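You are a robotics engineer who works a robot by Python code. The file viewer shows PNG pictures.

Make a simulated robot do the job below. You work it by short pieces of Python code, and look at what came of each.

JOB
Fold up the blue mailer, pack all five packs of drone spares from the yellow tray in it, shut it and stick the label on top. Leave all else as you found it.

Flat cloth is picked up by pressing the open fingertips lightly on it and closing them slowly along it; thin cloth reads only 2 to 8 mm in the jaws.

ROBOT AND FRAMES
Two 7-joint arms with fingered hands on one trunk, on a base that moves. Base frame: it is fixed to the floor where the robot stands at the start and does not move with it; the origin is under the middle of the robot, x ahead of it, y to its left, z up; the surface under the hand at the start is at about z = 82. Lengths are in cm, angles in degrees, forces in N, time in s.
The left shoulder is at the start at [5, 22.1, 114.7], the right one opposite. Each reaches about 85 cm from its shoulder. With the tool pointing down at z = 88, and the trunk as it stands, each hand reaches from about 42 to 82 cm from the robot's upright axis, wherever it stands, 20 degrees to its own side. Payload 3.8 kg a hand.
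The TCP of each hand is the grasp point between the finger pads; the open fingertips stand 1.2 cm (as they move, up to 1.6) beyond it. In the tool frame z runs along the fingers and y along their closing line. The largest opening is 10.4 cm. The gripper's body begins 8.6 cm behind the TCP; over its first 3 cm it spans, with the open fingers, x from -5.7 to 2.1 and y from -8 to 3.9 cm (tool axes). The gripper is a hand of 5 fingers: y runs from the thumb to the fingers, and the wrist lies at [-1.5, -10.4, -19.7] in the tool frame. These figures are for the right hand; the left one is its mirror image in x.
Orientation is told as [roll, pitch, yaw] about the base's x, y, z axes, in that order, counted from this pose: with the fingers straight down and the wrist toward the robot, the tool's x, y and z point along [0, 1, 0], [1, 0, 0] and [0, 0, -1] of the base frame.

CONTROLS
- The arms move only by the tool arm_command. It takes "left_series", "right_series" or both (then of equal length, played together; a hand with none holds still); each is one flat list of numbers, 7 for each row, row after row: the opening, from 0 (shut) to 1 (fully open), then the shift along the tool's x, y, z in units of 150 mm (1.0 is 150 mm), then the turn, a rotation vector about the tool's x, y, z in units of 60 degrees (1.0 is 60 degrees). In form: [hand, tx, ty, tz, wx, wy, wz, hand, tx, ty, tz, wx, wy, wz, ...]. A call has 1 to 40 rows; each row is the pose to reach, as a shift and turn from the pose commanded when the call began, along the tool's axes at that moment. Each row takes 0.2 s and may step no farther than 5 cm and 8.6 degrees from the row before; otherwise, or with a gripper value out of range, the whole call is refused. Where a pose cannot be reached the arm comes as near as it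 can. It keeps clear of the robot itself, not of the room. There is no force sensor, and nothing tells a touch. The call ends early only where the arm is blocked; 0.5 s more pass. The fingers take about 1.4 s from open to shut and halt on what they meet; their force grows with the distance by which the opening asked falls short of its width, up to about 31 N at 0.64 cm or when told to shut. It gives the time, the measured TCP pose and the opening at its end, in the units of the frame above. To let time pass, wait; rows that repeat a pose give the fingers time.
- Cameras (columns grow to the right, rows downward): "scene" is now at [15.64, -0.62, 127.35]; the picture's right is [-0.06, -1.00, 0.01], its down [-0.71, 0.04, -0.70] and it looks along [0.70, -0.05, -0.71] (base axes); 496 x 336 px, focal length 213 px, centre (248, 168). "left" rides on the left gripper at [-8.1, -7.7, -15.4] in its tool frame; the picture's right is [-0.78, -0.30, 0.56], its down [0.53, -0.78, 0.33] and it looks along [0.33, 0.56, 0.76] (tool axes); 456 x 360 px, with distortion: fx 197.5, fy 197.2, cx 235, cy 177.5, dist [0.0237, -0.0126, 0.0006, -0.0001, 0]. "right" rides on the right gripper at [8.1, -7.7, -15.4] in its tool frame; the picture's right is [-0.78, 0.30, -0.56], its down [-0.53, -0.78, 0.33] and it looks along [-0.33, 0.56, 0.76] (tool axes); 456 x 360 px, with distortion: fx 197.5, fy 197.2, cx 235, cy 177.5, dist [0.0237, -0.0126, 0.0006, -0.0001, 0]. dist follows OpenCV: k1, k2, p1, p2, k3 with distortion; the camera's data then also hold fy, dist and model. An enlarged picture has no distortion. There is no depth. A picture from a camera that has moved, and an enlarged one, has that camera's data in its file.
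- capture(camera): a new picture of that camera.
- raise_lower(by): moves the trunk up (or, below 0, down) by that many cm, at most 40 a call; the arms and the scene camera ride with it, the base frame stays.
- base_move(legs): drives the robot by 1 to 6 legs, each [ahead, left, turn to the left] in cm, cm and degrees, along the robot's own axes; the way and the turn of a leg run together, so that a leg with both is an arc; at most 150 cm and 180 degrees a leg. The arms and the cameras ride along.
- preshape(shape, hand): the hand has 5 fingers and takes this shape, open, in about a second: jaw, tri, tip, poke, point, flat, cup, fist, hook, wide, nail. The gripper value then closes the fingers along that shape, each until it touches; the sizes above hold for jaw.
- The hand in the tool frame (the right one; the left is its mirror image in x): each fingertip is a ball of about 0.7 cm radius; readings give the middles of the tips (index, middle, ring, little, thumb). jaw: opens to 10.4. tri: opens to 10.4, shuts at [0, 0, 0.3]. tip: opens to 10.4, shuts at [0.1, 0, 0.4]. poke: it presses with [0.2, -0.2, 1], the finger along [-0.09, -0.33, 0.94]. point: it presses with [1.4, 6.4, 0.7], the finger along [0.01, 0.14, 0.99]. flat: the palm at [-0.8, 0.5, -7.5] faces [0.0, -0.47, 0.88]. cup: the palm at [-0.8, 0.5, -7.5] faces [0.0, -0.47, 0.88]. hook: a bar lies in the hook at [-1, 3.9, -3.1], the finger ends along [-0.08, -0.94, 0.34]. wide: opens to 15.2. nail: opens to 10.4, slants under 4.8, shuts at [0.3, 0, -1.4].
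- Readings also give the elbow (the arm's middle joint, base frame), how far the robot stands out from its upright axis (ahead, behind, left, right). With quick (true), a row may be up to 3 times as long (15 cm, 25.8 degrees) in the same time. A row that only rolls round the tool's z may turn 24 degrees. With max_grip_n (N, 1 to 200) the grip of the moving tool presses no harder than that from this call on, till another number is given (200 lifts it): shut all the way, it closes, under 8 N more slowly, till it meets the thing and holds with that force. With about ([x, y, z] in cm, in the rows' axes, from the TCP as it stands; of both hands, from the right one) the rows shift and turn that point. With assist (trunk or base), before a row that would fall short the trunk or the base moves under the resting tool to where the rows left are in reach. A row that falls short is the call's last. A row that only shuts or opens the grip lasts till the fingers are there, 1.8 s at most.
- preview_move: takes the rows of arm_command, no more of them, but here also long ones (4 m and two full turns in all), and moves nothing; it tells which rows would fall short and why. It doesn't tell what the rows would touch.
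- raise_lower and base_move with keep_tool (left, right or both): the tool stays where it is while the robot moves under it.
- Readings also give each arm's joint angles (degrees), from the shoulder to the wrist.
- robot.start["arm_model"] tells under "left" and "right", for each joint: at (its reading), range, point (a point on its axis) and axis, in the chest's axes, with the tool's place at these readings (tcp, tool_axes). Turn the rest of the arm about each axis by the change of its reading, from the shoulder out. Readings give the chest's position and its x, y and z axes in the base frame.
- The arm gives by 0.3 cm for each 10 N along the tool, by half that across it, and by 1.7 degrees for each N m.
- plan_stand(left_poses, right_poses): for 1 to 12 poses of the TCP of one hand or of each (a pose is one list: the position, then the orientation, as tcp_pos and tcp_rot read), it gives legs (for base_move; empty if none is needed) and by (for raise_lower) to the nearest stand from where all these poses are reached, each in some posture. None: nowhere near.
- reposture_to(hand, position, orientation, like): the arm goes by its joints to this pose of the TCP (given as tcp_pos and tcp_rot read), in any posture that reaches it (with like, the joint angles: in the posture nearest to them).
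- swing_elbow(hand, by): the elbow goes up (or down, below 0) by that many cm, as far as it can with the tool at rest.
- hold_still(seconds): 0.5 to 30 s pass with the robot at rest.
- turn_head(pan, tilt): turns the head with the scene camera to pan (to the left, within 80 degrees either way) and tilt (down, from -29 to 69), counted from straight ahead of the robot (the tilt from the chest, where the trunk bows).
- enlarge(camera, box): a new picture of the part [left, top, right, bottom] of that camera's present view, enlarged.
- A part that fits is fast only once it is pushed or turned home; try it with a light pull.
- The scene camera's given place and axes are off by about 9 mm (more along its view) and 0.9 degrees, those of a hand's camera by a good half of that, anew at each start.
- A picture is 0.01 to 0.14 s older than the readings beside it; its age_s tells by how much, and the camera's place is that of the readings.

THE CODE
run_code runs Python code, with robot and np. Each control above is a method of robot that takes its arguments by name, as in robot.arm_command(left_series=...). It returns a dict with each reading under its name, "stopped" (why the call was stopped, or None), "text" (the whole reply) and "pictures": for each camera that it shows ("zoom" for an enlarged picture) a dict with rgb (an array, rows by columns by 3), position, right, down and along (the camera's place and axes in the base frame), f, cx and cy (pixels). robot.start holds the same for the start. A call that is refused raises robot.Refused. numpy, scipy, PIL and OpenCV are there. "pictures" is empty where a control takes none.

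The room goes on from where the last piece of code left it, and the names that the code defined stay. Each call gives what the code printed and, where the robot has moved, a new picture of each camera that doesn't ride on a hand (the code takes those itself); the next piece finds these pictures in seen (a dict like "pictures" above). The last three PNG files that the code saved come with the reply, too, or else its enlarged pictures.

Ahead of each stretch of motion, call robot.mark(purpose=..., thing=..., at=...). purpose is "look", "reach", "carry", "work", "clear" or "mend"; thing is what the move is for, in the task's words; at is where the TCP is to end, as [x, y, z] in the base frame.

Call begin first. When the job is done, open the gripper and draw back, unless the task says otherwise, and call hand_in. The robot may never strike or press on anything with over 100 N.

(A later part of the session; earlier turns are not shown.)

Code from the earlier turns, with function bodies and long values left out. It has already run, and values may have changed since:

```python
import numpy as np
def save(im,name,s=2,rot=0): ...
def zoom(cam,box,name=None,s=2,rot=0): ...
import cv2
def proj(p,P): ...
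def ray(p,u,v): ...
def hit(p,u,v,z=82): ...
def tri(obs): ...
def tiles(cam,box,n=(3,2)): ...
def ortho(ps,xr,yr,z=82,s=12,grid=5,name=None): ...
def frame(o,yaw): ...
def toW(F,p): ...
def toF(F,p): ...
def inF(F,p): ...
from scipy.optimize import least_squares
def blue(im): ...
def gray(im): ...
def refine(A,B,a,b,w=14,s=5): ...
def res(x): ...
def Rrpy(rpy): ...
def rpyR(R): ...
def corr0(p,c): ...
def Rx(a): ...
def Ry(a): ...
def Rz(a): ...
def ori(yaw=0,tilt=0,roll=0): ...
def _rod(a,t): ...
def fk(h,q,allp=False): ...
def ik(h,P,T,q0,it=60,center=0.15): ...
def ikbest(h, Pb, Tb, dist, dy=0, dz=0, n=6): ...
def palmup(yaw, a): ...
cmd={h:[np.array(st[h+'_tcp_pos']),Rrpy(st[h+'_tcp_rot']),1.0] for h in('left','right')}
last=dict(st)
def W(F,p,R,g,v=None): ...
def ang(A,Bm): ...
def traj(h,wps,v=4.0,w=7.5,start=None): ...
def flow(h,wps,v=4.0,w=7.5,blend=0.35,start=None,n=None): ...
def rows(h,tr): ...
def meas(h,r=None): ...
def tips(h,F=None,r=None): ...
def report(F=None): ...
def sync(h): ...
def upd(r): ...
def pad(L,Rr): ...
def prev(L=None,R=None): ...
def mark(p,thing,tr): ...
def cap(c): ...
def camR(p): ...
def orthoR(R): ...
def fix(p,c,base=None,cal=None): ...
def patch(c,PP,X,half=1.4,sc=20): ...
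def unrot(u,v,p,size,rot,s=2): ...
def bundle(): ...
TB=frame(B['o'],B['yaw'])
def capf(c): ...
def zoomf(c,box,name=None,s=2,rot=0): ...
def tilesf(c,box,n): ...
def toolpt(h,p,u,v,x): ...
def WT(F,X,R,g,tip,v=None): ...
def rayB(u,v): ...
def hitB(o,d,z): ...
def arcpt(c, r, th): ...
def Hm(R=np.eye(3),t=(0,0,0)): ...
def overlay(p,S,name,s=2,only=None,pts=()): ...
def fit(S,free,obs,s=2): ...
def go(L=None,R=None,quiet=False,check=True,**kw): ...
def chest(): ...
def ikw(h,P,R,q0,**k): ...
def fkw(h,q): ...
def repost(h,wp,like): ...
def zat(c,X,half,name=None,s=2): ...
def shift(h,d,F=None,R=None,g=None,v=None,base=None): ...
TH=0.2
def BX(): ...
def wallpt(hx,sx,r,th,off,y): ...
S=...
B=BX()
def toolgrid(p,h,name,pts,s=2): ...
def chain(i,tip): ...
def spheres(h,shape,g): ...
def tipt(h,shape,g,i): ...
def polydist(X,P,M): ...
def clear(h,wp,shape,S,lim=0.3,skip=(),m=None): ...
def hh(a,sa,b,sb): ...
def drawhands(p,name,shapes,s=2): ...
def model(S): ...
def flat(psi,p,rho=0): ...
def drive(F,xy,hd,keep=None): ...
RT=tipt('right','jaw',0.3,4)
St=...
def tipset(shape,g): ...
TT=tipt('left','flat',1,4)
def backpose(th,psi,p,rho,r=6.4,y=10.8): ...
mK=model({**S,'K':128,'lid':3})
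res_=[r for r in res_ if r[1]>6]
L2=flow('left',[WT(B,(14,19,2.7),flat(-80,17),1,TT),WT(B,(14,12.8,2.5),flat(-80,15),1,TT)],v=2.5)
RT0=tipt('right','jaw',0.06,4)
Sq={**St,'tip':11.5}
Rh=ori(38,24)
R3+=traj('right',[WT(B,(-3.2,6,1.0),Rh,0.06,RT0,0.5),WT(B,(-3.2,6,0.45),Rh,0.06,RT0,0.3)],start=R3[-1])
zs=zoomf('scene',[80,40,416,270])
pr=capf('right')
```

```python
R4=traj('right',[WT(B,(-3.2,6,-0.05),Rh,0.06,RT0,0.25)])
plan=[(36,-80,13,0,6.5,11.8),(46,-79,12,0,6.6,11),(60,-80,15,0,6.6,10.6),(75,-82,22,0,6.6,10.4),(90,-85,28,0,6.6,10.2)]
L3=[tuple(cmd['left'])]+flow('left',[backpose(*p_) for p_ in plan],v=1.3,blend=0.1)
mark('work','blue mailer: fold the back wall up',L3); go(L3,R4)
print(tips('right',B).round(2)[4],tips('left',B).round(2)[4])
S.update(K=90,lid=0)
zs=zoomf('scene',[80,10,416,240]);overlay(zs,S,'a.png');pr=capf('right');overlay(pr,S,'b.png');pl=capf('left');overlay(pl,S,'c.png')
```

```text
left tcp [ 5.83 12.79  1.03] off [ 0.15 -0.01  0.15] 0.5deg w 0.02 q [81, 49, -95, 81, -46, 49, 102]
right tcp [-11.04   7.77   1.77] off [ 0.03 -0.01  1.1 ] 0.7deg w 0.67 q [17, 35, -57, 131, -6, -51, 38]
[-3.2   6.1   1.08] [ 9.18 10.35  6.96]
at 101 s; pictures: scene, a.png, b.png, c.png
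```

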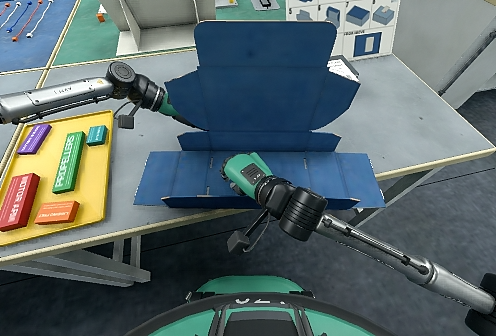

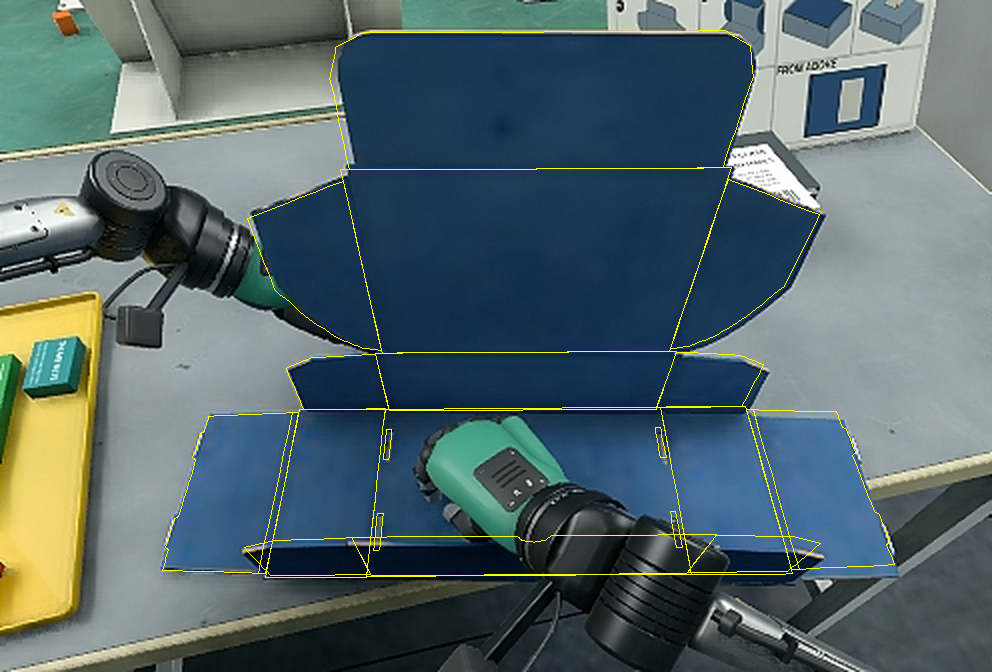

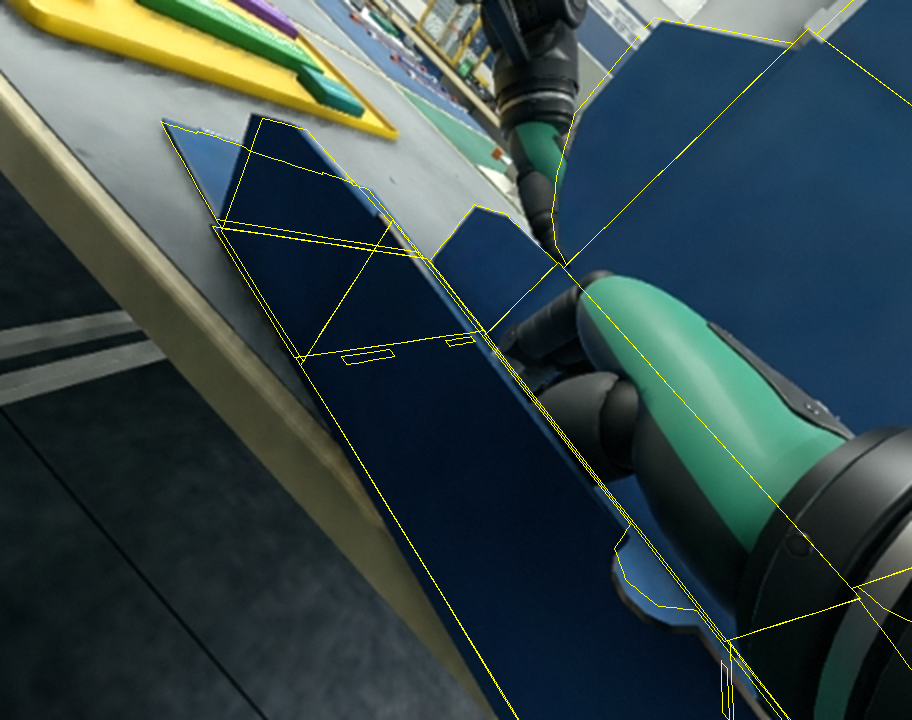

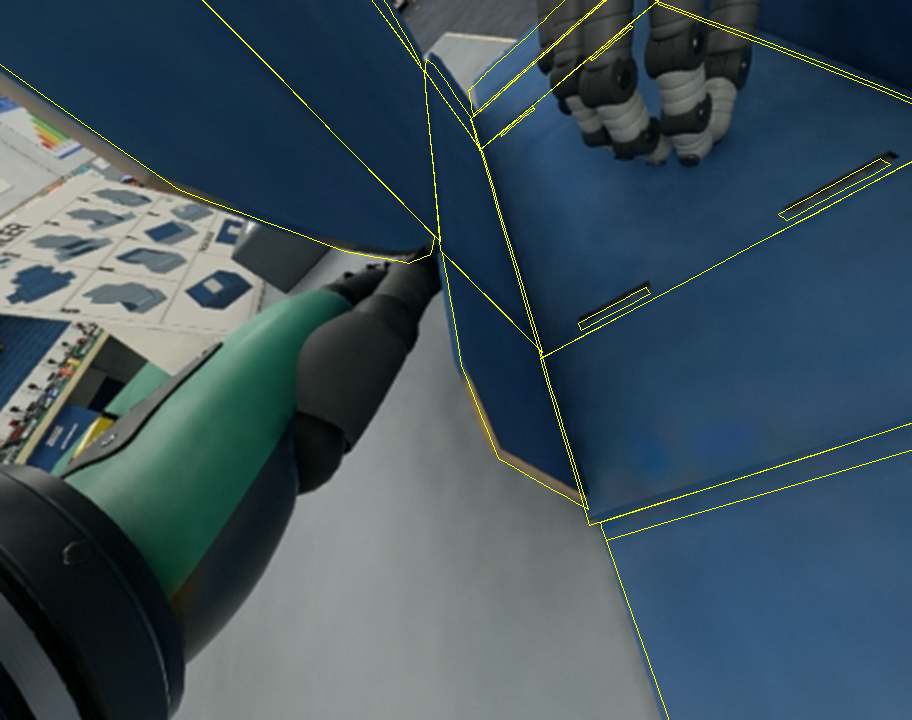

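```python
plan=[(th,-86,30,0,6.6,10) for th in(100,110,120,131)]
L3=flow('left',[backpose(*p_) for p_ in plan],v=1.1,blend=0.1);L3+=[L3[-1]]
mark('work','blue mailer: fold the back wall up',L3); go(L3)
print(tips('right',B).round(2)[4],tips('left',B).round(2)[4])
S.update(K=128,lid=-8)
pl=capf('left');overlay(pl,S,'c.png');overlay(capf('scene'),S,'a.png')
```

```text
left tcp [ 1.33 13.83  0.2 ] off [0.01 0.09 0.2 ] 0.9deg w 0.02 q [82, 55, -98, 93, -51, 45, 106]
right tcp [-11.04   7.78   1.77] off [ 0.02 -0.01  1.1 ] 0.7deg w 0.68 q [17, 35, -57, 131, -6, -51, 38]
[-3.13  6.01  1.06] [ 4.81 10.21  5.89]
at 103 s; pictures: scene, c.png, a.png
```

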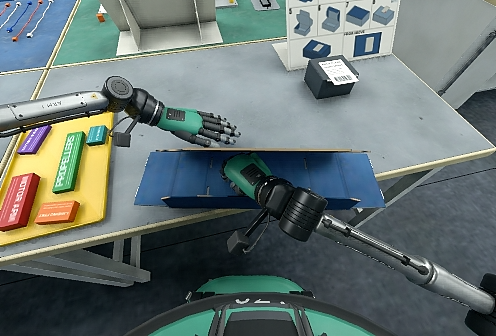

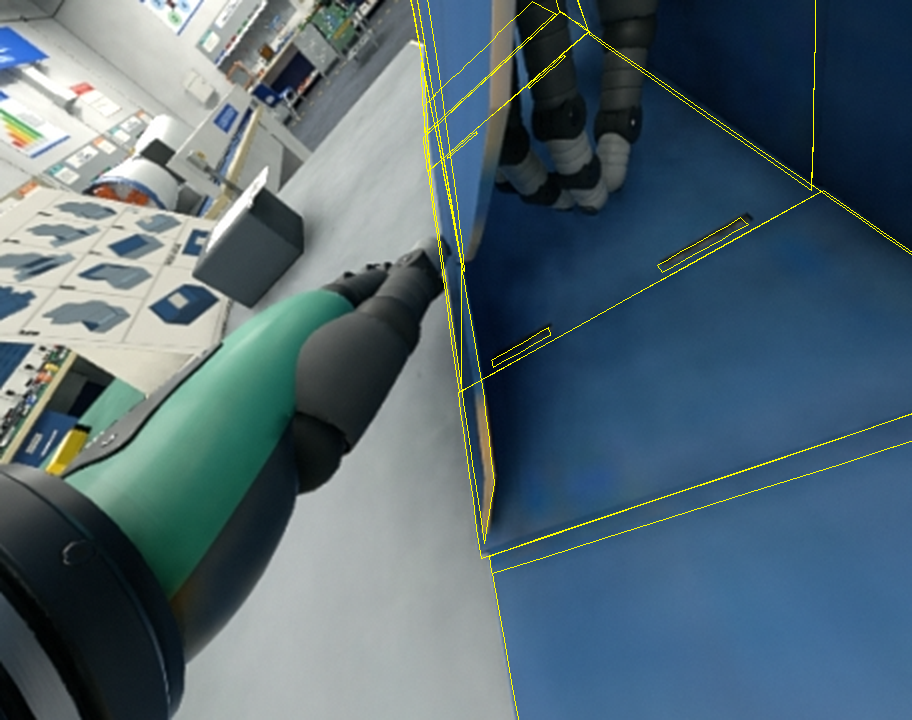

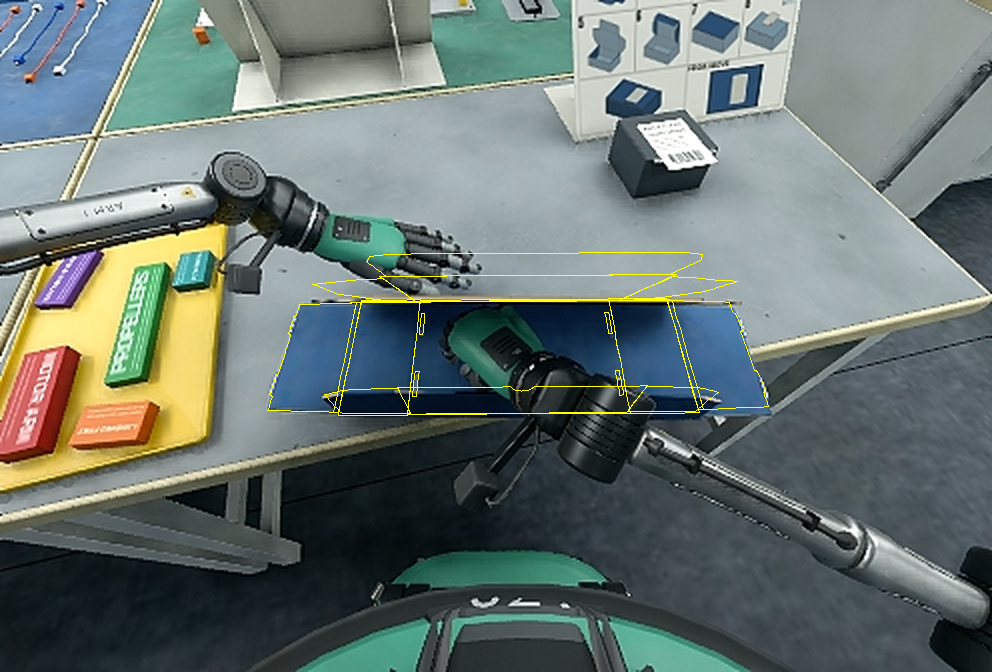

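```python
L3=traj('left',[backpose(135,-86,30,0,6.6,10)]);L3+=[L3[-1]]
L3+=flow('left',[backpose(th,-86,30,0,6.6,10) for th in(125,115,105,95)]+[backpose(82,-84,28,0,6.6,10.5),backpose(74,-84,28,0,6.8,12.5)],v=1.6,blend=0.1,start=L3[-1])
mark('work','blue mailer: fold the back wall up',L3); go(L3)
S.update(K=85,lid=0)
zs=zoomf('scene',[80,10,416,240]);overlay(zs,S,'a.png');pl=capf('left');overlay(pl,S,'c.png')
```

```text
left tcp [ 7.76 14.94  0.49] off [-0.16  0.23 -0.08] 0.2deg w 0.02 q [80, 48, -93, 75, -45, 53, 98]
right tcp [-11.07   7.7    1.76] off [-0.   -0.09  1.09] 0.7deg w 0.77 q [17, 35, -57, 131, -6, -51, 38]
at 106 s; pictures: scene, a.png, c.png
```

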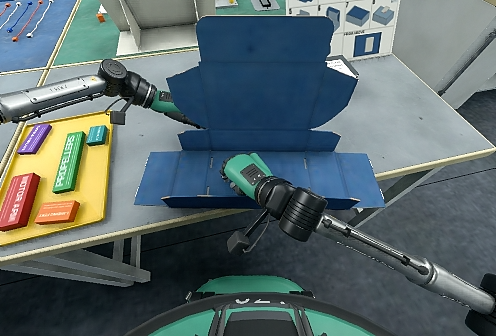

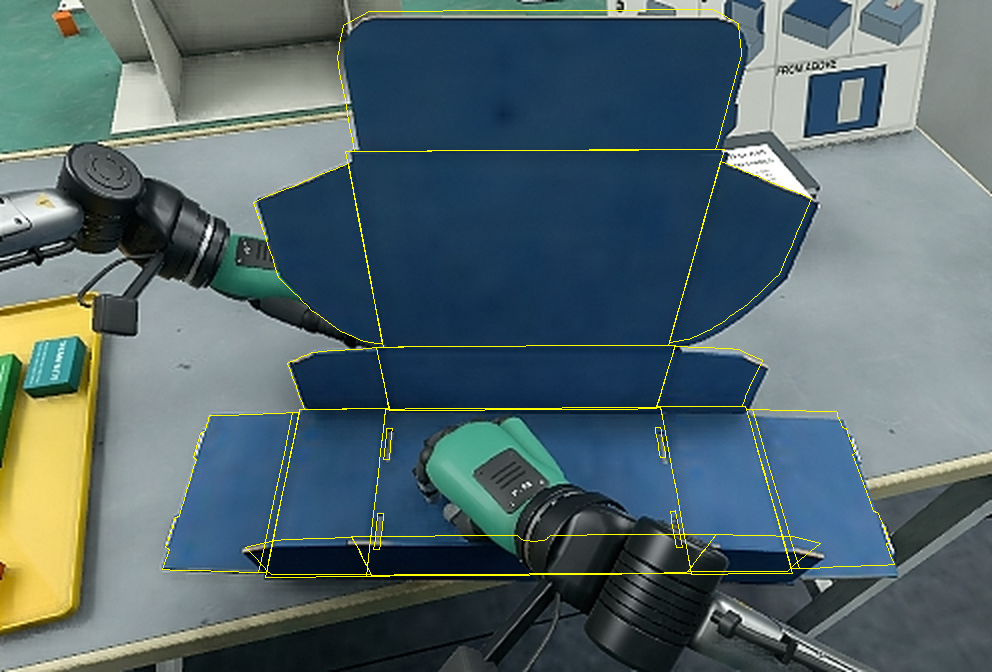

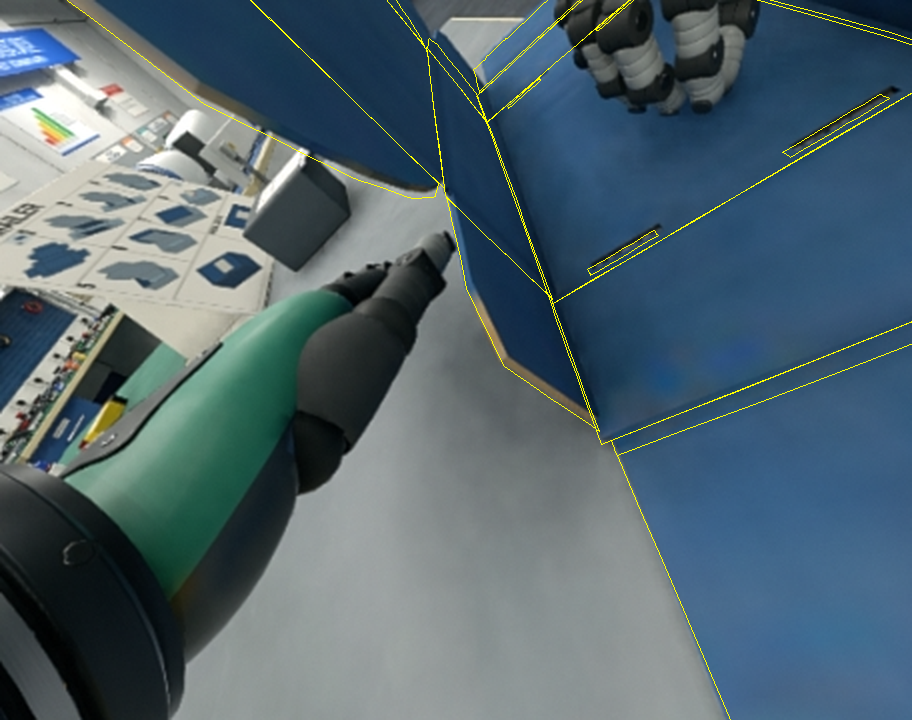

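```python
S.update(K=86,lid=0,F=86,yaw=-13.25)
B=BX()
def touch(h,shape,g,Rb,S_,panel,lx,ly,fi,side=-1,gap=0.0,parts=None):
    """hand with box-frame orientation Rb, fingertip fi over panel point (lx,ly), moved along the normal until it just touches"""
    P_,M=model(S_)[panel];Rw=B['R']@Rb;Rt_=TB['R'].T@Rw;nm,C_,r=spheres(h,shape,g)
    tcp=M[:3,3]+M[:3,:3]@[lx,ly,0]-Rt_@tipt(h,shape,g,fi)
    X=tcp+C_@Rt_.T;d,z,ins=polydist(X,P_,M)
    sel=ins&np.array([parts is None or n.startswith(parts) for n in nm])
    need=(r+TH/2+gap-side*z)[sel].max()
    return (toW(TB,tcp+side*need*M[:3,2]),Rw,g,None)
def earpose(h,wall,sn,a,Rb,r=6.2,z=3.6,shape='flat',g=1,fi=1,S_=None):
    k=(1 if sn=='L' else -1)*(1 if wall=='K' else -1);n='e'+wall+sn
    return touch(h,shape,g,Rb,{**(S_ or S),n:a},n,r,-k*z,fi,parts=('index','middle','ring','little'))
def ikpath(h,tr,q0=None):
    q=np.array(q0 if q0 is not None else last[h+'_joint angles'],float);o=[]
    for w in tr:
        q,e,mg,_=ikw(h,w[0],w[1],q,it=20,center=0.05);o.append((round(e,1),round(mg)))
    return o,q.round(0)
holdR=WT(B,(0,-3,0.95),ori(75,10),0.06,RT0)
for wall,S_ in(('K',S),('F',{**S,'eKL':88})):
  for a,psi in((-8,-88),(20,-88),(45,-88),(70,-88),(90,-88),(112,-86),(134,-84)):
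    if wall=='F': psi=-180-psi
    wp=earpose('left',wall,'L',a,flat(psi,35,-90),S_=S_);Sx={**S_,'e'+wall+'L':a}
    print(wall,a,toF(B,wp[0]+wp[1]@tipt('left','flat',1,1)).round(1),clear('left',wp,'flat',Sx,0.5),hh(wp,'flat',holdR,'jaw')[0],ikpath('left',[wp])[0],[c for c in clear('right',holdR,'jaw',Sx,1.0) if not c[2].startswith(('base','table'))])
```

```text
K -8 [10.5 18.3  3.5] [(-0.2, 'index2', 'eKL-'), (-0.2, 'middle2', 'eKL-'), (-0.0, 'indexT', 'eKL-'), (0.1, 'ringT', 'eKL-'), (0.3, 'middle1', 'eKL-'), (0.4, 'middleT', 'eKL-'), (0.4, 'ring2', 'eKL-')] 17.3 [(np.float64(0.0), 0)] []
K 20 [ 7.6 18.6  3.8] [(-0.0, 'indexT', 'eKL-'), (0.2, 'index2', 'eKL-')] 16.6 [(np.float64(0.2), 0)] []
K 45 [ 5.  17.7  3.9] [(0.0, 'indexT', 'eKL-')] 15.1 [(np.float64(0.9), 0)] []
K 70 [ 3.1 15.7  4.1] [(-0.0, 'indexT', 'eKL-'), (0.5, 'middleT', 'eKL-')] 12.9 [(np.float64(1.7), 0)] []
K 90 [ 2.3 13.5  4.1] [(-0.0, 'indexT', 'eKL-'), (0.3, 'middleT', 'eKL-')] 10.7 [(np.float64(2.2), 0)] []
K 112 [ 2.4 10.9  4.1] [(0.0, 'indexT', 'eKL-'), (0.2, 'middleT', 'eKL-')] 8.1 [(np.float64(2.4), 0)] []
K 134 [3.5 8.6 4. ] [(0.0, 'indexT', 'eKL-'), (0.0, 'middleT', 'eKL-')] 5.9 [(np.float64(1.5), 0)] []
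F -8 [-10.3  18.4   3.6] [(-0.2, 'middle2', 'eFL-'), (0.1, 'index2', 'eFL-'), (0.2, 'middleT', 'eFL-'), (0.2, 'ringT', 'eFL-'), (0.4, 'indexT', 'eFL-'), (0.4, 'middle1', 'eFL-')] 19.1 [(np.float64(0.1), 0)] []
F 20 [-7.1 18.4  3.8] [(0.0, 'indexT', 'eFL-'), (0.0, 'middleT', 'eFL-'), (0.2, 'index2', 'eFL-'), (0.2, 'middle2', 'eFL-')] 17.7 [(np.float64(0.6), 0)] []
F 45 [-4.7 17.4  4. ] [(0.0, 'indexT', 'eFL-'), (0.1, 'middleT', 'eFL-'), (0.5, 'index2', 'eFL-')] 15.9 [(np.float64(1.3), 0)] []
F 70 [-3.  15.4  4.1] [(0.0, 'indexT', 'eFL-'), (0.3, 'middleT', 'eFL-')] 13.6 [(np.float64(2.0), 0)] []
F 90 [-2.3 13.5  4.1] [(0.0, 'indexT', 'eFL-'), (0.3, 'middleT', 'eFL-')] 11.5 [(np.float64(2.5), 0)] []
F 112 [-2.3 11.1  4.1] [(0.0, 'indexT', 'eFL-'), (0.4, 'middleT', 'eFL-')] 9.2 [(np.float64(2.4), 0)] []
F 134 [-3.2  8.8  4.1] [(0.0, 'indexT', 'eFL-'), (0.3, 'middleT', 'eFL-')] 7.4 [(np.float64(2.2), 0)] []
at 106 s; pictures: none, as the robot has not moved
```

```python
for rho,p_ in((70,38),(85,38)):
 print('rho',rho)
 for wall,S_ in(('K',S),('F',{**S,'eKL':88})):
  for a,psi in((-8,-88),(45,-86),(90,-84),(134,-82)):
    if wall=='F': psi=-90
    wp=earpose('left',wall,'L',a,flat(psi,p_,rho),S_=S_,z=4.2,r=6.0);Sx={**S_,'e'+wall+'L':a}
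    print(wall,a,toF(B,wp[0]+wp[1]@tipt('left','flat',1,1)).round(1),clear('left',wp,'flat',Sx,0.5),ikpath('left',[wp]))
```

```text
rho 70
K -8 [10.5 18.1  4.1] [(-0.2, 'indexT', 'eKL-'), (0.0, 'middle2', 'eKL-'), (0.3, 'index2', 'eKL-'), (0.3, 'middle1', 'eKL-'), (0.4, 'middleT', 'eKL-')] ([(np.float64(0.0), 58)], array([ 73.,  64., -80.,  86., -53.,  52.,  29.]))
K 45 [ 4.8 17.1  4.5] [(0.0, 'middleT', 'eKL-'), (0.2, 'ringT', 'eKL-')] ([(np.float64(0.0), 41)], array([ 72.,  75., -83., 103., -55.,  44.,  35.]))
K 90 [ 2.5 13.5  4.7] [(0.0, 'ringT', 'eKL-'), (0.4, 'middleT', 'eKL-')] ([(np.float64(0.0), 31)], array([ 74.,  77., -86., 113., -63.,  37.,  46.]))
K 134 [3.1 9.3 4.7] [(-0.0, 'ringT', 'eKL-')] ([(np.float64(0.0), 29)], array([ 77.,  72., -90., 115., -74.,  33.,  60.]))
F -8 [-11.   18.1   4.1] [(-0.2, 'ring2', 'eFL-'), (-0.0, 'ringT', 'eFL-'), (0.4, 'middle2', 'eFL-')] ([(np.float64(0.0), 14)], array([ 70., 100., -91., 130., -52.,  38.,  23.]))
F 45 [-5.5 17.9  4.5] [(0.0, 'ringT', 'eFL-')] ([(np.float64(0.0), 23)], array([ 70.,  91., -87., 121., -53.,  41.,  28.]))
F 90 [-2.5 13.6  4.7] [(0.0, 'ringT', 'eFL-'), (0.5, 'middleT', 'eFL-')] ([(np.float64(0.0), 25)], array([ 72.,  82., -86., 119., -60.,  39.,  39.]))
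F 134 [-3.6  8.7  4.6] [(0.0, 'middleT', 'eFL-'), (0.4, 'ringT', 'eFL-')] ([(np.float64(0.0), 20)], array([ 74.,  77., -89., 124., -71.,  35.,  52.]))
rho 85
K -8 [10.5 18.1  4.1] [(0.0, 'middle2', 'eKL-'), (0.3, 'indexT', 'eKL-'), (0.3, 'middle1', 'eKL-'), (0.4, 'middleT', 'eKL-')] ([(np.float64(0.0), 58)], array([ 70.,  64., -77.,  86., -51.,  52.,  12.]))
K 45 [ 5.  17.3  4.5] [(0.0, 'ringT', 'eKL-'), (0.2, 'middleT', 'eKL-')] ([(np.float64(0.0), 41)], array([ 70.,  75., -80., 103., -52.,  43.,  17.]))
K 90 [ 2.5 13.6  4.7] [(0.0, 'ringT', 'eKL-')] ([(np.float64(0.0), 31)], array([ 71.,  77., -84., 113., -59.,  36.,  27.]))
K 134 [3.3 9.1 4.7] [(-0.0, 'ringT', 'eKL-')] ([(np.float64(0.0), 29)], array([ 75.,  72., -87., 115., -71.,  31.,  43.]))
F -8 [-10.6  18.1   4.1] [(-0.1, 'ring2', 'eFL-'), (0.0, 'middle2', 'eFL-'), (0.1, 'ringT', 'eFL-'), (0.3, 'indexT', 'eFL-'), (0.3, 'middle1', 'eFL-')] ([(np.float64(0.0), 15)], array([ 69., 100., -91., 129., -46.,  37.,   4.]))
F 45 [-5.3 17.7  4.5] [(-0.0, 'ringT', 'eFL-')] ([(np.float64(0.0), 23)], array([ 69.,  91., -85., 121., -48.,  40.,  10.]))
F 90 [-2.5 13.7  4.7] [(0.0, 'ringT', 'eFL-')] ([(np.float64(0.0), 25)], array([ 70.,  82., -84., 119., -56.,  38.,  21.]))
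F 134 [-3.6  8.8  4.6] [(-0.0, 'ringT', 'eFL-'), (0.1, 'middleT', 'eFL-')] ([(np.float64(0.0), 20)], array([ 72.,  78., -86., 124., -67.,  33.,  34.]))
at 106 s; pictures: none, as the robot has not moved
```

```python
def chk(h,tr,shape,S_,lim=0.25,ign=()):
    m=model(S_);o=[]
    for i,w in enumerate(tr):
        c=[k for k in clear(h,w,shape,S_,lim,m=m) if not k[2].startswith(tuple(ign)+('@',))]
        if c:o.append((i,c[0]))
    print(h,len(tr),'rows; close:',o)
def kpsi(a): return np.interp(a,[-8,134],[-88,-82])
e0=earpose('left','K','L',-14,flat(-88,38,80),z=4.2,r=6.0)
TM=tipt('left','flat',1,1)
L1=flow('left',[WT(B,(14,14.5,4.6),flat(-84,33,30),1,TM),e0],v=3,blend=0.2)
Rh=ori(75,10)
R1=flow('right',[WT(B,(-2.8,6,2.2),ori(42,22),0.06,RT0),WT(B,(0,-3,2.3),Rh,0.06,RT0)],v=3,blend=0.15);R1+=traj('right',[WT(B,(0,-3,0.55),Rh,0.06,RT0,0.6)],start=R1[-1])
chk('left',L1,'flat',S);chk('right',R1,'jaw',S,ign=('base','table'))
mark('reach','blue mailer: back left ear',L1); go(L1,R1)
L2=flow('left',[earpose('left','K','L',a,flat(kpsi(a),38,80),z=4.0,r=6.0) for a in list(range(-4,134,10))+[134]],v=1.8,blend=0.05);L2+=[L2[-1]]
L2+=flow('left',[earpose('left','K','L',a,flat(kpsi(a),38,80),z=4.0,r=6.0) for a in(120,100,80,62)],v=2.5,blend=0.05,start=L2[-1])
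mark('work','blue mailer: fold the back left ear in',L2); go(L2)
S.update(eKL=88)
zs=zoomf('scene',[120,105,330,245]);overlay(zs,S,'a.png');pr=capf('right');overlay(pr,S,'b.png')
```

```text
left 13 rows; close: [(3, (0.2, 'thumbT', 'eKL-')), (4, (0.0, 'thumbT', 'eKL-'))]
right 10 rows; close: []
left tcp [14.07 21.04  6.35] off [-0.1   0.15 -0.05] 0.2deg w 0.02 q [73, 62, -80, 84, -50, 51, 17]
right tcp [-10.43  -1.39   1.66] off [-0.12 -0.23  0.63] 0.4deg w 0.77 q [50, 54, -66, 118, 77, -44, -23]
left tcp [ 5.98 21.33  6.67] off [-0.09 -0.06 -0.06] 0.2deg w 0.02 q [68, 77, -80, 108, -56, 40, 27]
right tcp [-10.55  -1.28   1.65] off [-0.24 -0.12  0.62] 0.4deg w 0.61 q [50, 54, -66, 118, 77, -44, -23]
at 113 s; pictures: scene, a.png, b.png
```

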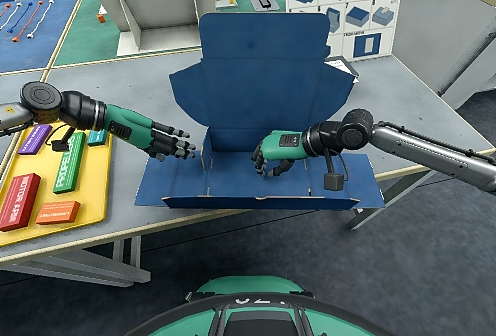

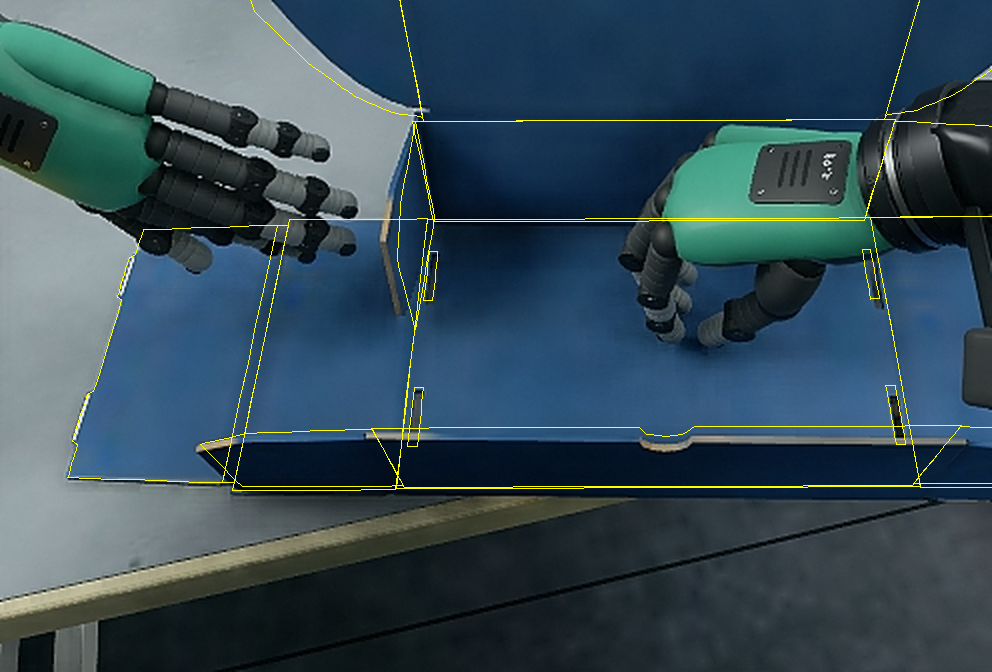

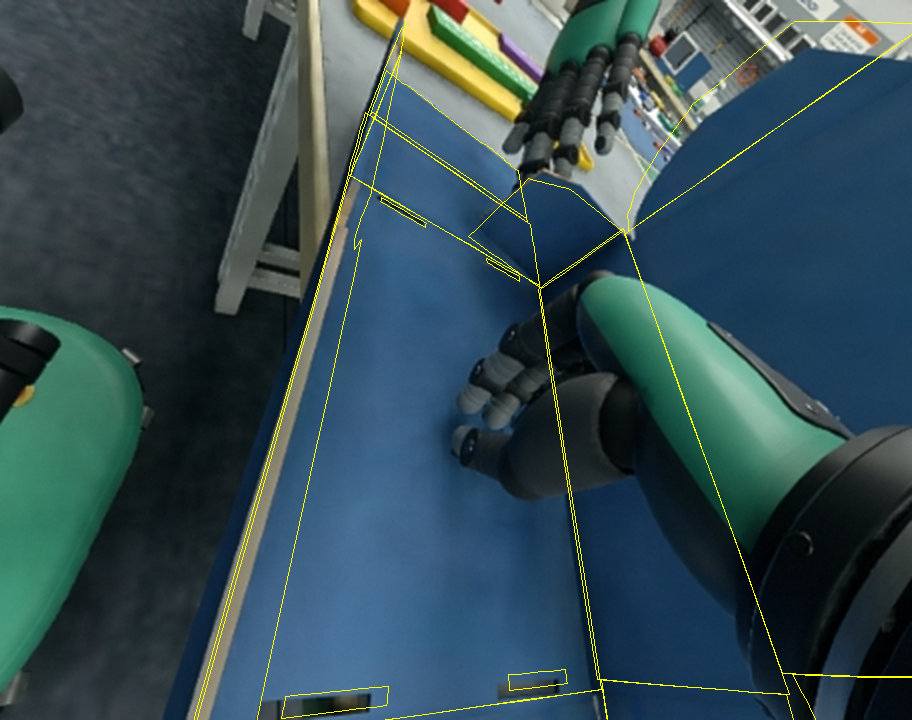

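```python
z0=zoomf('scene',[80,0,416,230],'a.png')
S=fit(S,['x','y','yaw','F','K','eKL'],[(zs,'iL',11,143,229),(zs,'iL',2,67,477),(zs,'eKL',3,391,199),(zs,'eKL',2,387,237),(zs,'eKL',1,403,314),(zs,'F',2,966,439),(zs,'F',8,365,433),(zs,'F',3,692,437),(zs,'lid',1,428,111),(zs,'eFL',2,200,443),(pr,'eKL',1,466,231),(pr,'lid',1,634,236),(zs,'slot-1-1',2,905,447)])
```

```text
{'x': -10.2, 'y': 0.88, 'yaw': -13.73, 'F': 83.88, 'K': 81.9, 'eKL': 84.67} resid [0.12 0.11 0.48 0.37 0.41 0.2  0.17 0.07 0.18 0.2  0.63 0.34 0.03]
at 113 s; pictures: a.png
```

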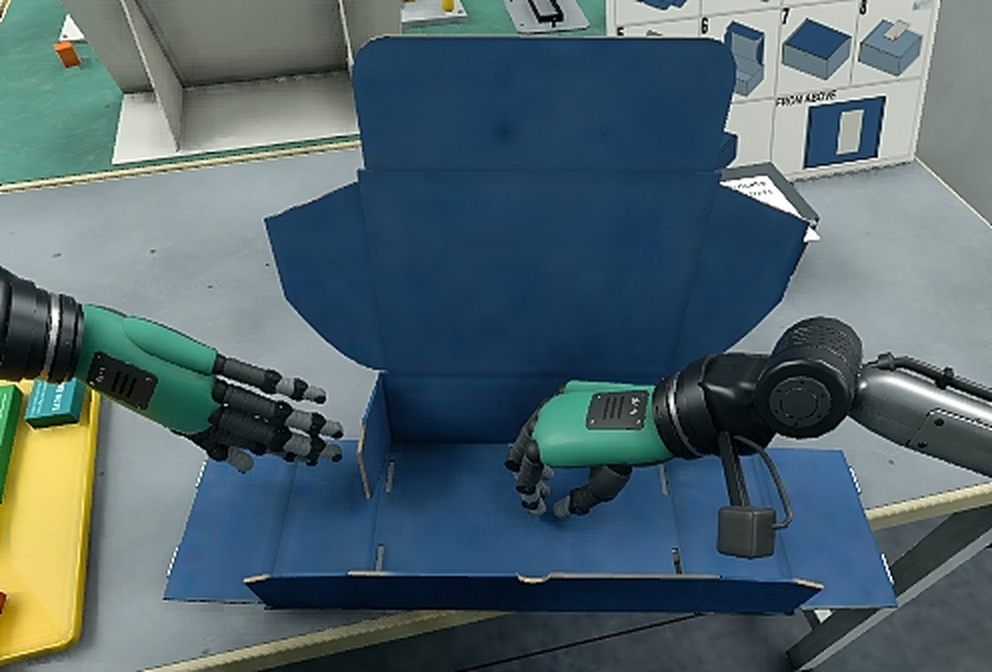

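```python
B=BX();S['eKL']=84
Rp=flat(-90,38,80)
e0=earpose('left','F','L',-10,Rp,z=4.2,r=6.0)
L1=flow('left',[WT(B,(-4,22,4.8),Rp,1,TM),WT(B,(-10.5,23.2,4.6),Rp,1,TM),e0],v=3,blend=0.12)
chk('left',L1,'flat',S)
L2=flow('left',[earpose('left','F','L',a,Rp,z=4.0,r=6.0) for a in list(range(0,138,10))+[138]],v=1.8,blend=0.05,start=L1[-1]);L2+=[L2[-1]]
L2+=flow('left',[earpose('left','F','L',a,Rp,z=4.0,r=6.0) for a in(120,100,80,62)],v=2.5,blend=0.05,start=L2[-1])
chk('left',L2,'flat',S,ign=('eFL',))
mark('reach','blue mailer: front left ear',L1); go(L1,quiet=True)
mark('work','blue mailer: fold the front left ear in',L2); go(L2)
S.update(eFL=86)
zs=zoomf('scene',[120,105,330,245]);overlay(zs,S,'a.png');pr=capf('right');overlay(pr,S,'b.png');pl=capf('left');overlay(pl,S,'c.png')
```

```text
left 9 rows; close: []
left 18 rows; close: []
left tcp [-0.9  23.06  6.8 ] off [-0.08  0.23 -0.06] 0.2deg w 0.02 q [64, 87, -80, 119, -52, 40, 19]
right tcp [-10.28  -1.28   1.64] off [ 0.03 -0.12  0.61] 0.4deg w 0.53 q [50, 54, -66, 118, 77, -44, -23]
at 119 s; pictures: scene, a.png, b.png, c.png
```

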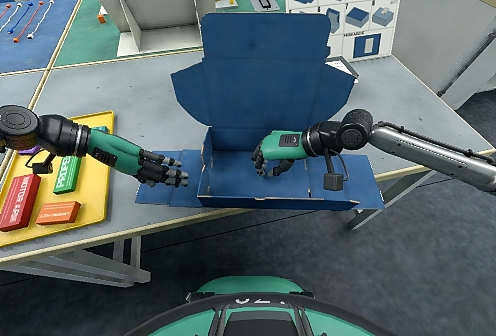

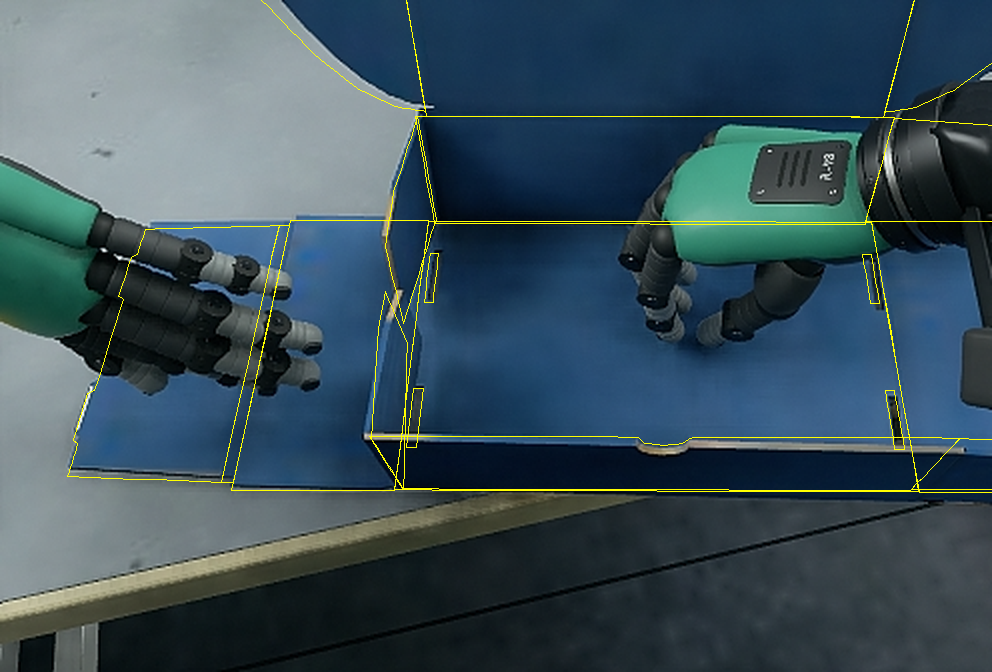

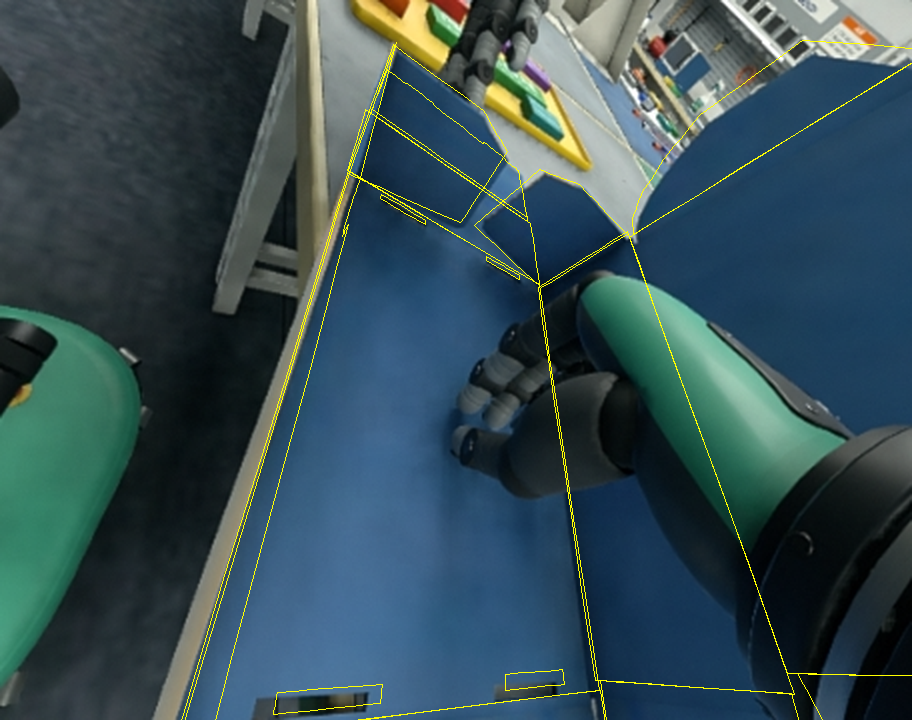

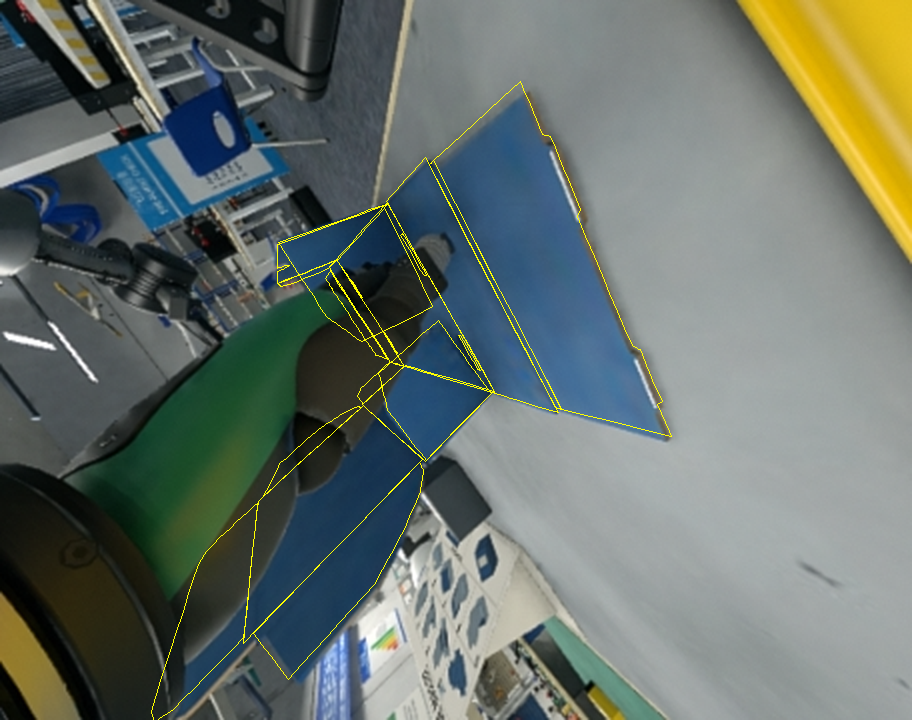

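```python
def edgefit(S_,free,pics,panels,rng_px=(7,4,2.5),verbose=True):
    """snap model outline edges to the strongest nearby image edge; robust least squares"""
    S_=dict(S_);G=[]
    for p in pics:
        im=cv2.GaussianBlur(np.log(p['rgb'].astype(np.float32)+25),(0,0),0.9);G.append(im)
    def samples(Sx):
        m=model(Sx);A=[];T=[]
        for n,edges in panels.items():
            P=m[n][0]-m[n][1][:3,2]*TH/2
            for i in(edges if edges is not None else range(len(P))):
                a,b=P[i],P[(i+1)%len(P)];k=NS.setdefault((n,i),max(1,int(np.linalg.norm(b-a)/1.0)))
                for t in(np.arange(k)+.5)/k: A.append(a+(b-a)*t);T.append((b-a)/np.linalg.norm(b-a))
        return toW(TB,np.array(A)),np.array(T)@TB['R'].T
    NS={}
    for R_ in rng_px:
        A,T=samples(S_);tg=[]
        for p,im in zip(pics,G):
            uv=proj(p,A);t=proj(p,A+0.1*T)-uv;t/=np.linalg.norm(t,axis=1)[:,None]+1e-9;nr=np.c_[-t[:,1],t[:,0]];H,Wd=im.shape[:2]
            ok=(uv[:,0]>9)&(uv[:,0]<Wd-9)&(uv[:,1]>9)&(uv[:,1]<H-9)&(((A-p['position'])@p['along'])>3)
            s_=np.arange(-R_,R_+.01,.5);Q=(uv[:,None]+nr[:,None]*s_[None,:,None]-0.5).astype(np.float32)
            f=lambda d:cv2.remap(im,Q[...,0]+np.float32(d)*nr[:,None,0].astype(np.float32),Q[...,1]+np.float32(d)*nr[:,None,1].astype(np.float32),cv2.INTER_LINEAR)
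            gm=np.linalg.norm(f(1)-f(-1),axis=-1);j=gm.argmax(1);ok&=gm.max(1)>0.18
            tg.append((p,np.where(ok)[0],uv+nr*s_[j][:,None],nr,np.linalg.norm(A-p['position'],axis=1)/p['f']))
        x0=np.array([S_.get(k,0.) for k in free]);sc=np.array([1. if k in'xyz' else 8. for k in free])
        def r_(x):
            A_,_=samples({**S_,**dict(zip(free,x))});return np.concatenate([(((proj(p,A_)-q)*nr).sum(1)*w)[i] for p,i,q,nr,w in tg]+[(x-x0)/sc*0.1])
        q=least_squares(r_,x0,loss='cauchy',f_scale=0.1,x_scale=sc);S_.update({k:round(float(v),2) for k,v in zip(free,q.x)})
    if verbose: print({k:S_[k] for k in free},'n',len(q.fun),'med',np.median(np.abs(q.fun)).round(3))
    return S_
z0=zoomf('scene',[100,0,400,225])
PN={'iL':[1,2,6,10,11],'iR':[1,2,6,10,11],'sR':[1,3],'F':[2,7],'eFR':[1,2,3],'eKR':[1,2,3],'dL':[2,3,4,5],'dR':[2,3,4,5],'tuck':[1,2,3,4,5,6,7],'eKL':[1,2,3],'eFL':[1,2,3]}
S1_={**S,'F':82,'K':80,'lid':-2,'eFL':90}
S=edgefit(S1_,['x','y','yaw','F','K','lid','eKL','eFL','tuck'],[z0,zs,pr,pl],PN)
overlay(z0,S,'a.png');overlay(pr,S,'b.png');overlay(pl,S,'c.png')
```

```text
{'x': -10.4, 'y': 0.8, 'yaw': -14.94, 'F': 82.72, 'K': 80.78, 'lid': -1.33, 'eKL': 84.72, 'eFL': 92.23, 'tuck': 7.72} n 441 med 0.088
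at 119 s; pictures: a.png, b.png, c.png
```

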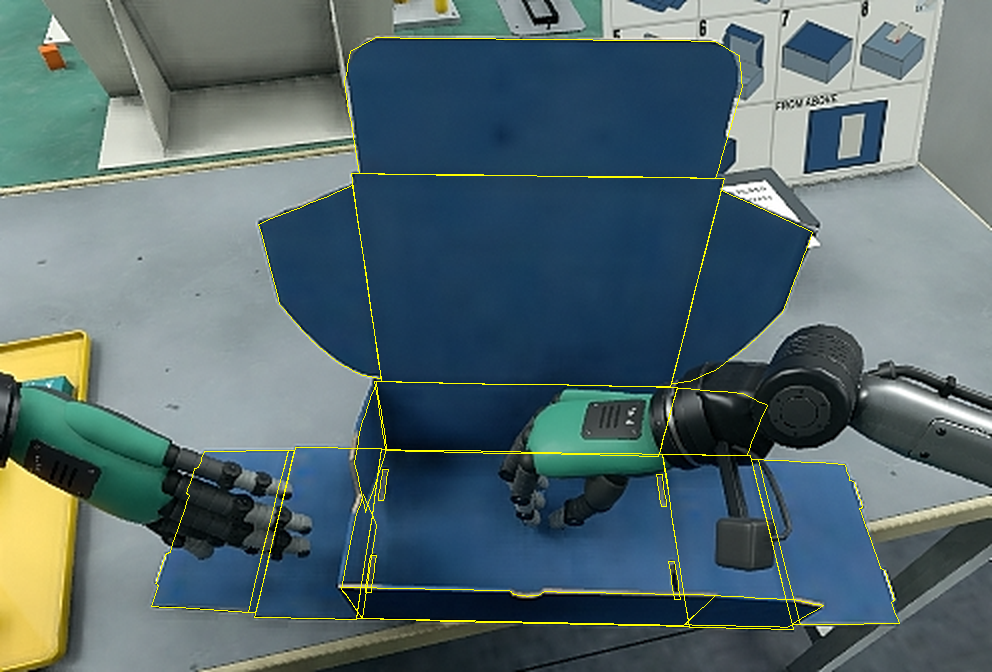

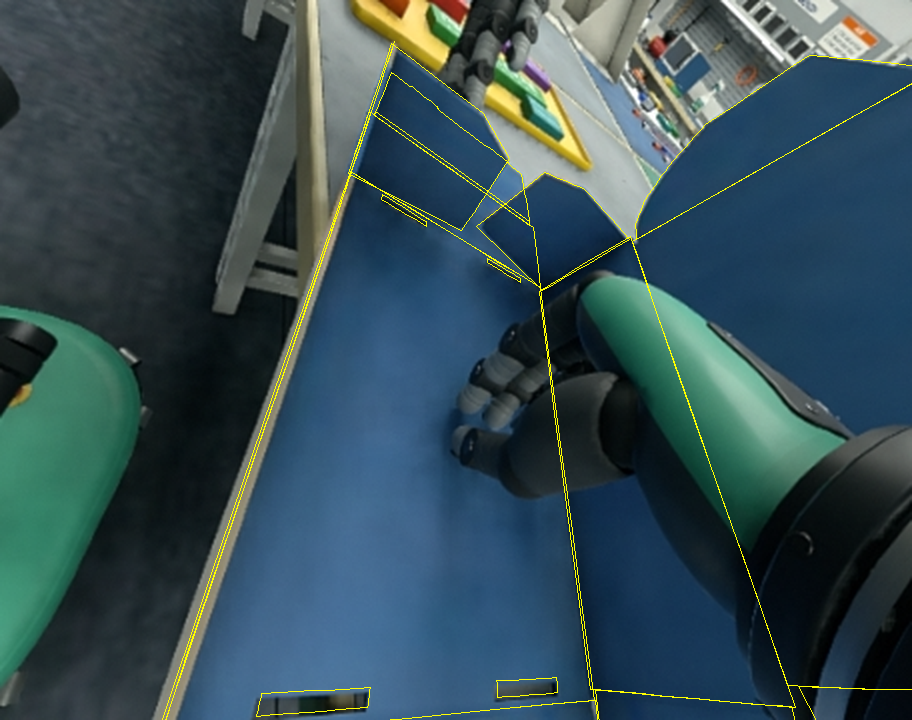

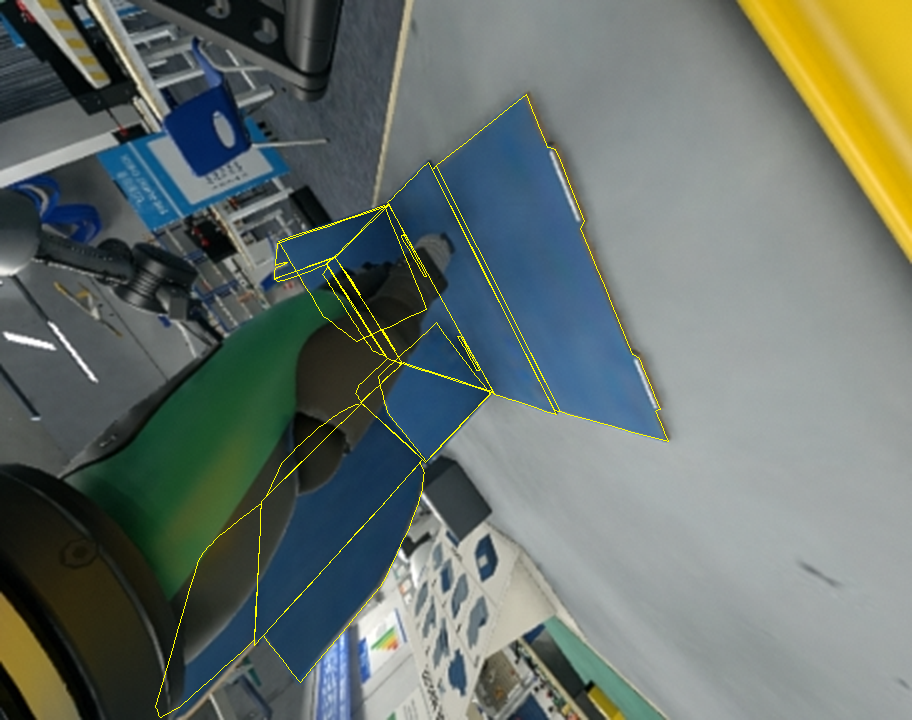

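```python
B=BX()
Rt=ori(85,20)
R1=flow('right',[shift('right',(0,0,1.8),B),WT(B,(-3.5,-15,3.2),Rt,0.3,RT),WT(B,(-6.0,-19.5,1.7),Rt,0.3,RT)],v=3.5,blend=0.15)
L1=flow('left',[WT(B,(0,26,5.5),flat(-90,30,40),1,TM),WT(B,(3,30.6,4),flat(-90,23,5),1,TM),WT(B,(3,30.6,2.4),flat(-90,22,0),1,TM)],v=3.5,blend=0.15)
chk('left',L1,'flat',S,0.5);chk('right',R1,'jaw',S,ign=('base','table'))
St={**S,'tip':16}
L2=flow('left',[WT(B,(3,24.5,1.9),flat(-90,20,0),1,TM)],v=2,start=L1[-1]);chk('left',L2,'flat',St,0.5)
R2=flow('right',[WT(B,(-6.05,-19.5,-0.3),Rt,0.3,RT)],v=0.4,start=R1[-1]);chk('right',R2[-1:],'jaw',St,0.5,ign=('sR','pR'))
mark('reach','blue mailer: overhanging corner and left side panel',R1); go(L1,R1,quiet=True)
mark('work','blue mailer: tip it over the table edge',R2); go(R=R2)
z0=zoomf('scene',[100,10,400,235]);pl=capf('left')
PN.update({'eFL':[1,2,3]})
St=edgefit(St,['tip','x','y','yaw','K'],[z0,pl],PN,(12,7,4,2.5));overlay(z0,St,'a.png');overlay(pl,St,'b.png')
```

```text
left 13 rows; close: [(9, (0.7, 'thumb2', 'packs')), (10, (0.4, 'thumb2', 'packs')), (11, (-0.5, 'thumb2', 'packs')), (12, (-1.1, 'thumb2', 'packs'))]
right 7 rows; close: []
left 5 rows; close: [(0, (-1.2, 'thumb2', 'packs')), (1, (-1.3, 'thumb1', 'packs')), (2, (-1.4, 'thumb0', 'packs')), (3, (-1.1, 'thumb0', 'packs')), (4, (-1.1, 'thumb0', 'packs'))]
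right 1 rows; close: []
left tcp [ 1.75 39.12 -2.84] off [-0.08  0.06 -0.12] 0.2deg w 0.02 q [66, 69, -87, 64, -33, 80, 63]
right tcp [-20.76 -14.61   0.92] off [-0.21 -0.13  0.16] 0.2deg w 3.31 q [27, 86, -53, 120, 138, -40, -93]
{'tip': 15.58, 'x': -10.5, 'y': 0.84, 'yaw': -15.02, 'K': 81.51} n 224 med 0.079
at 125 s; pictures: scene, a.png, b.png
```

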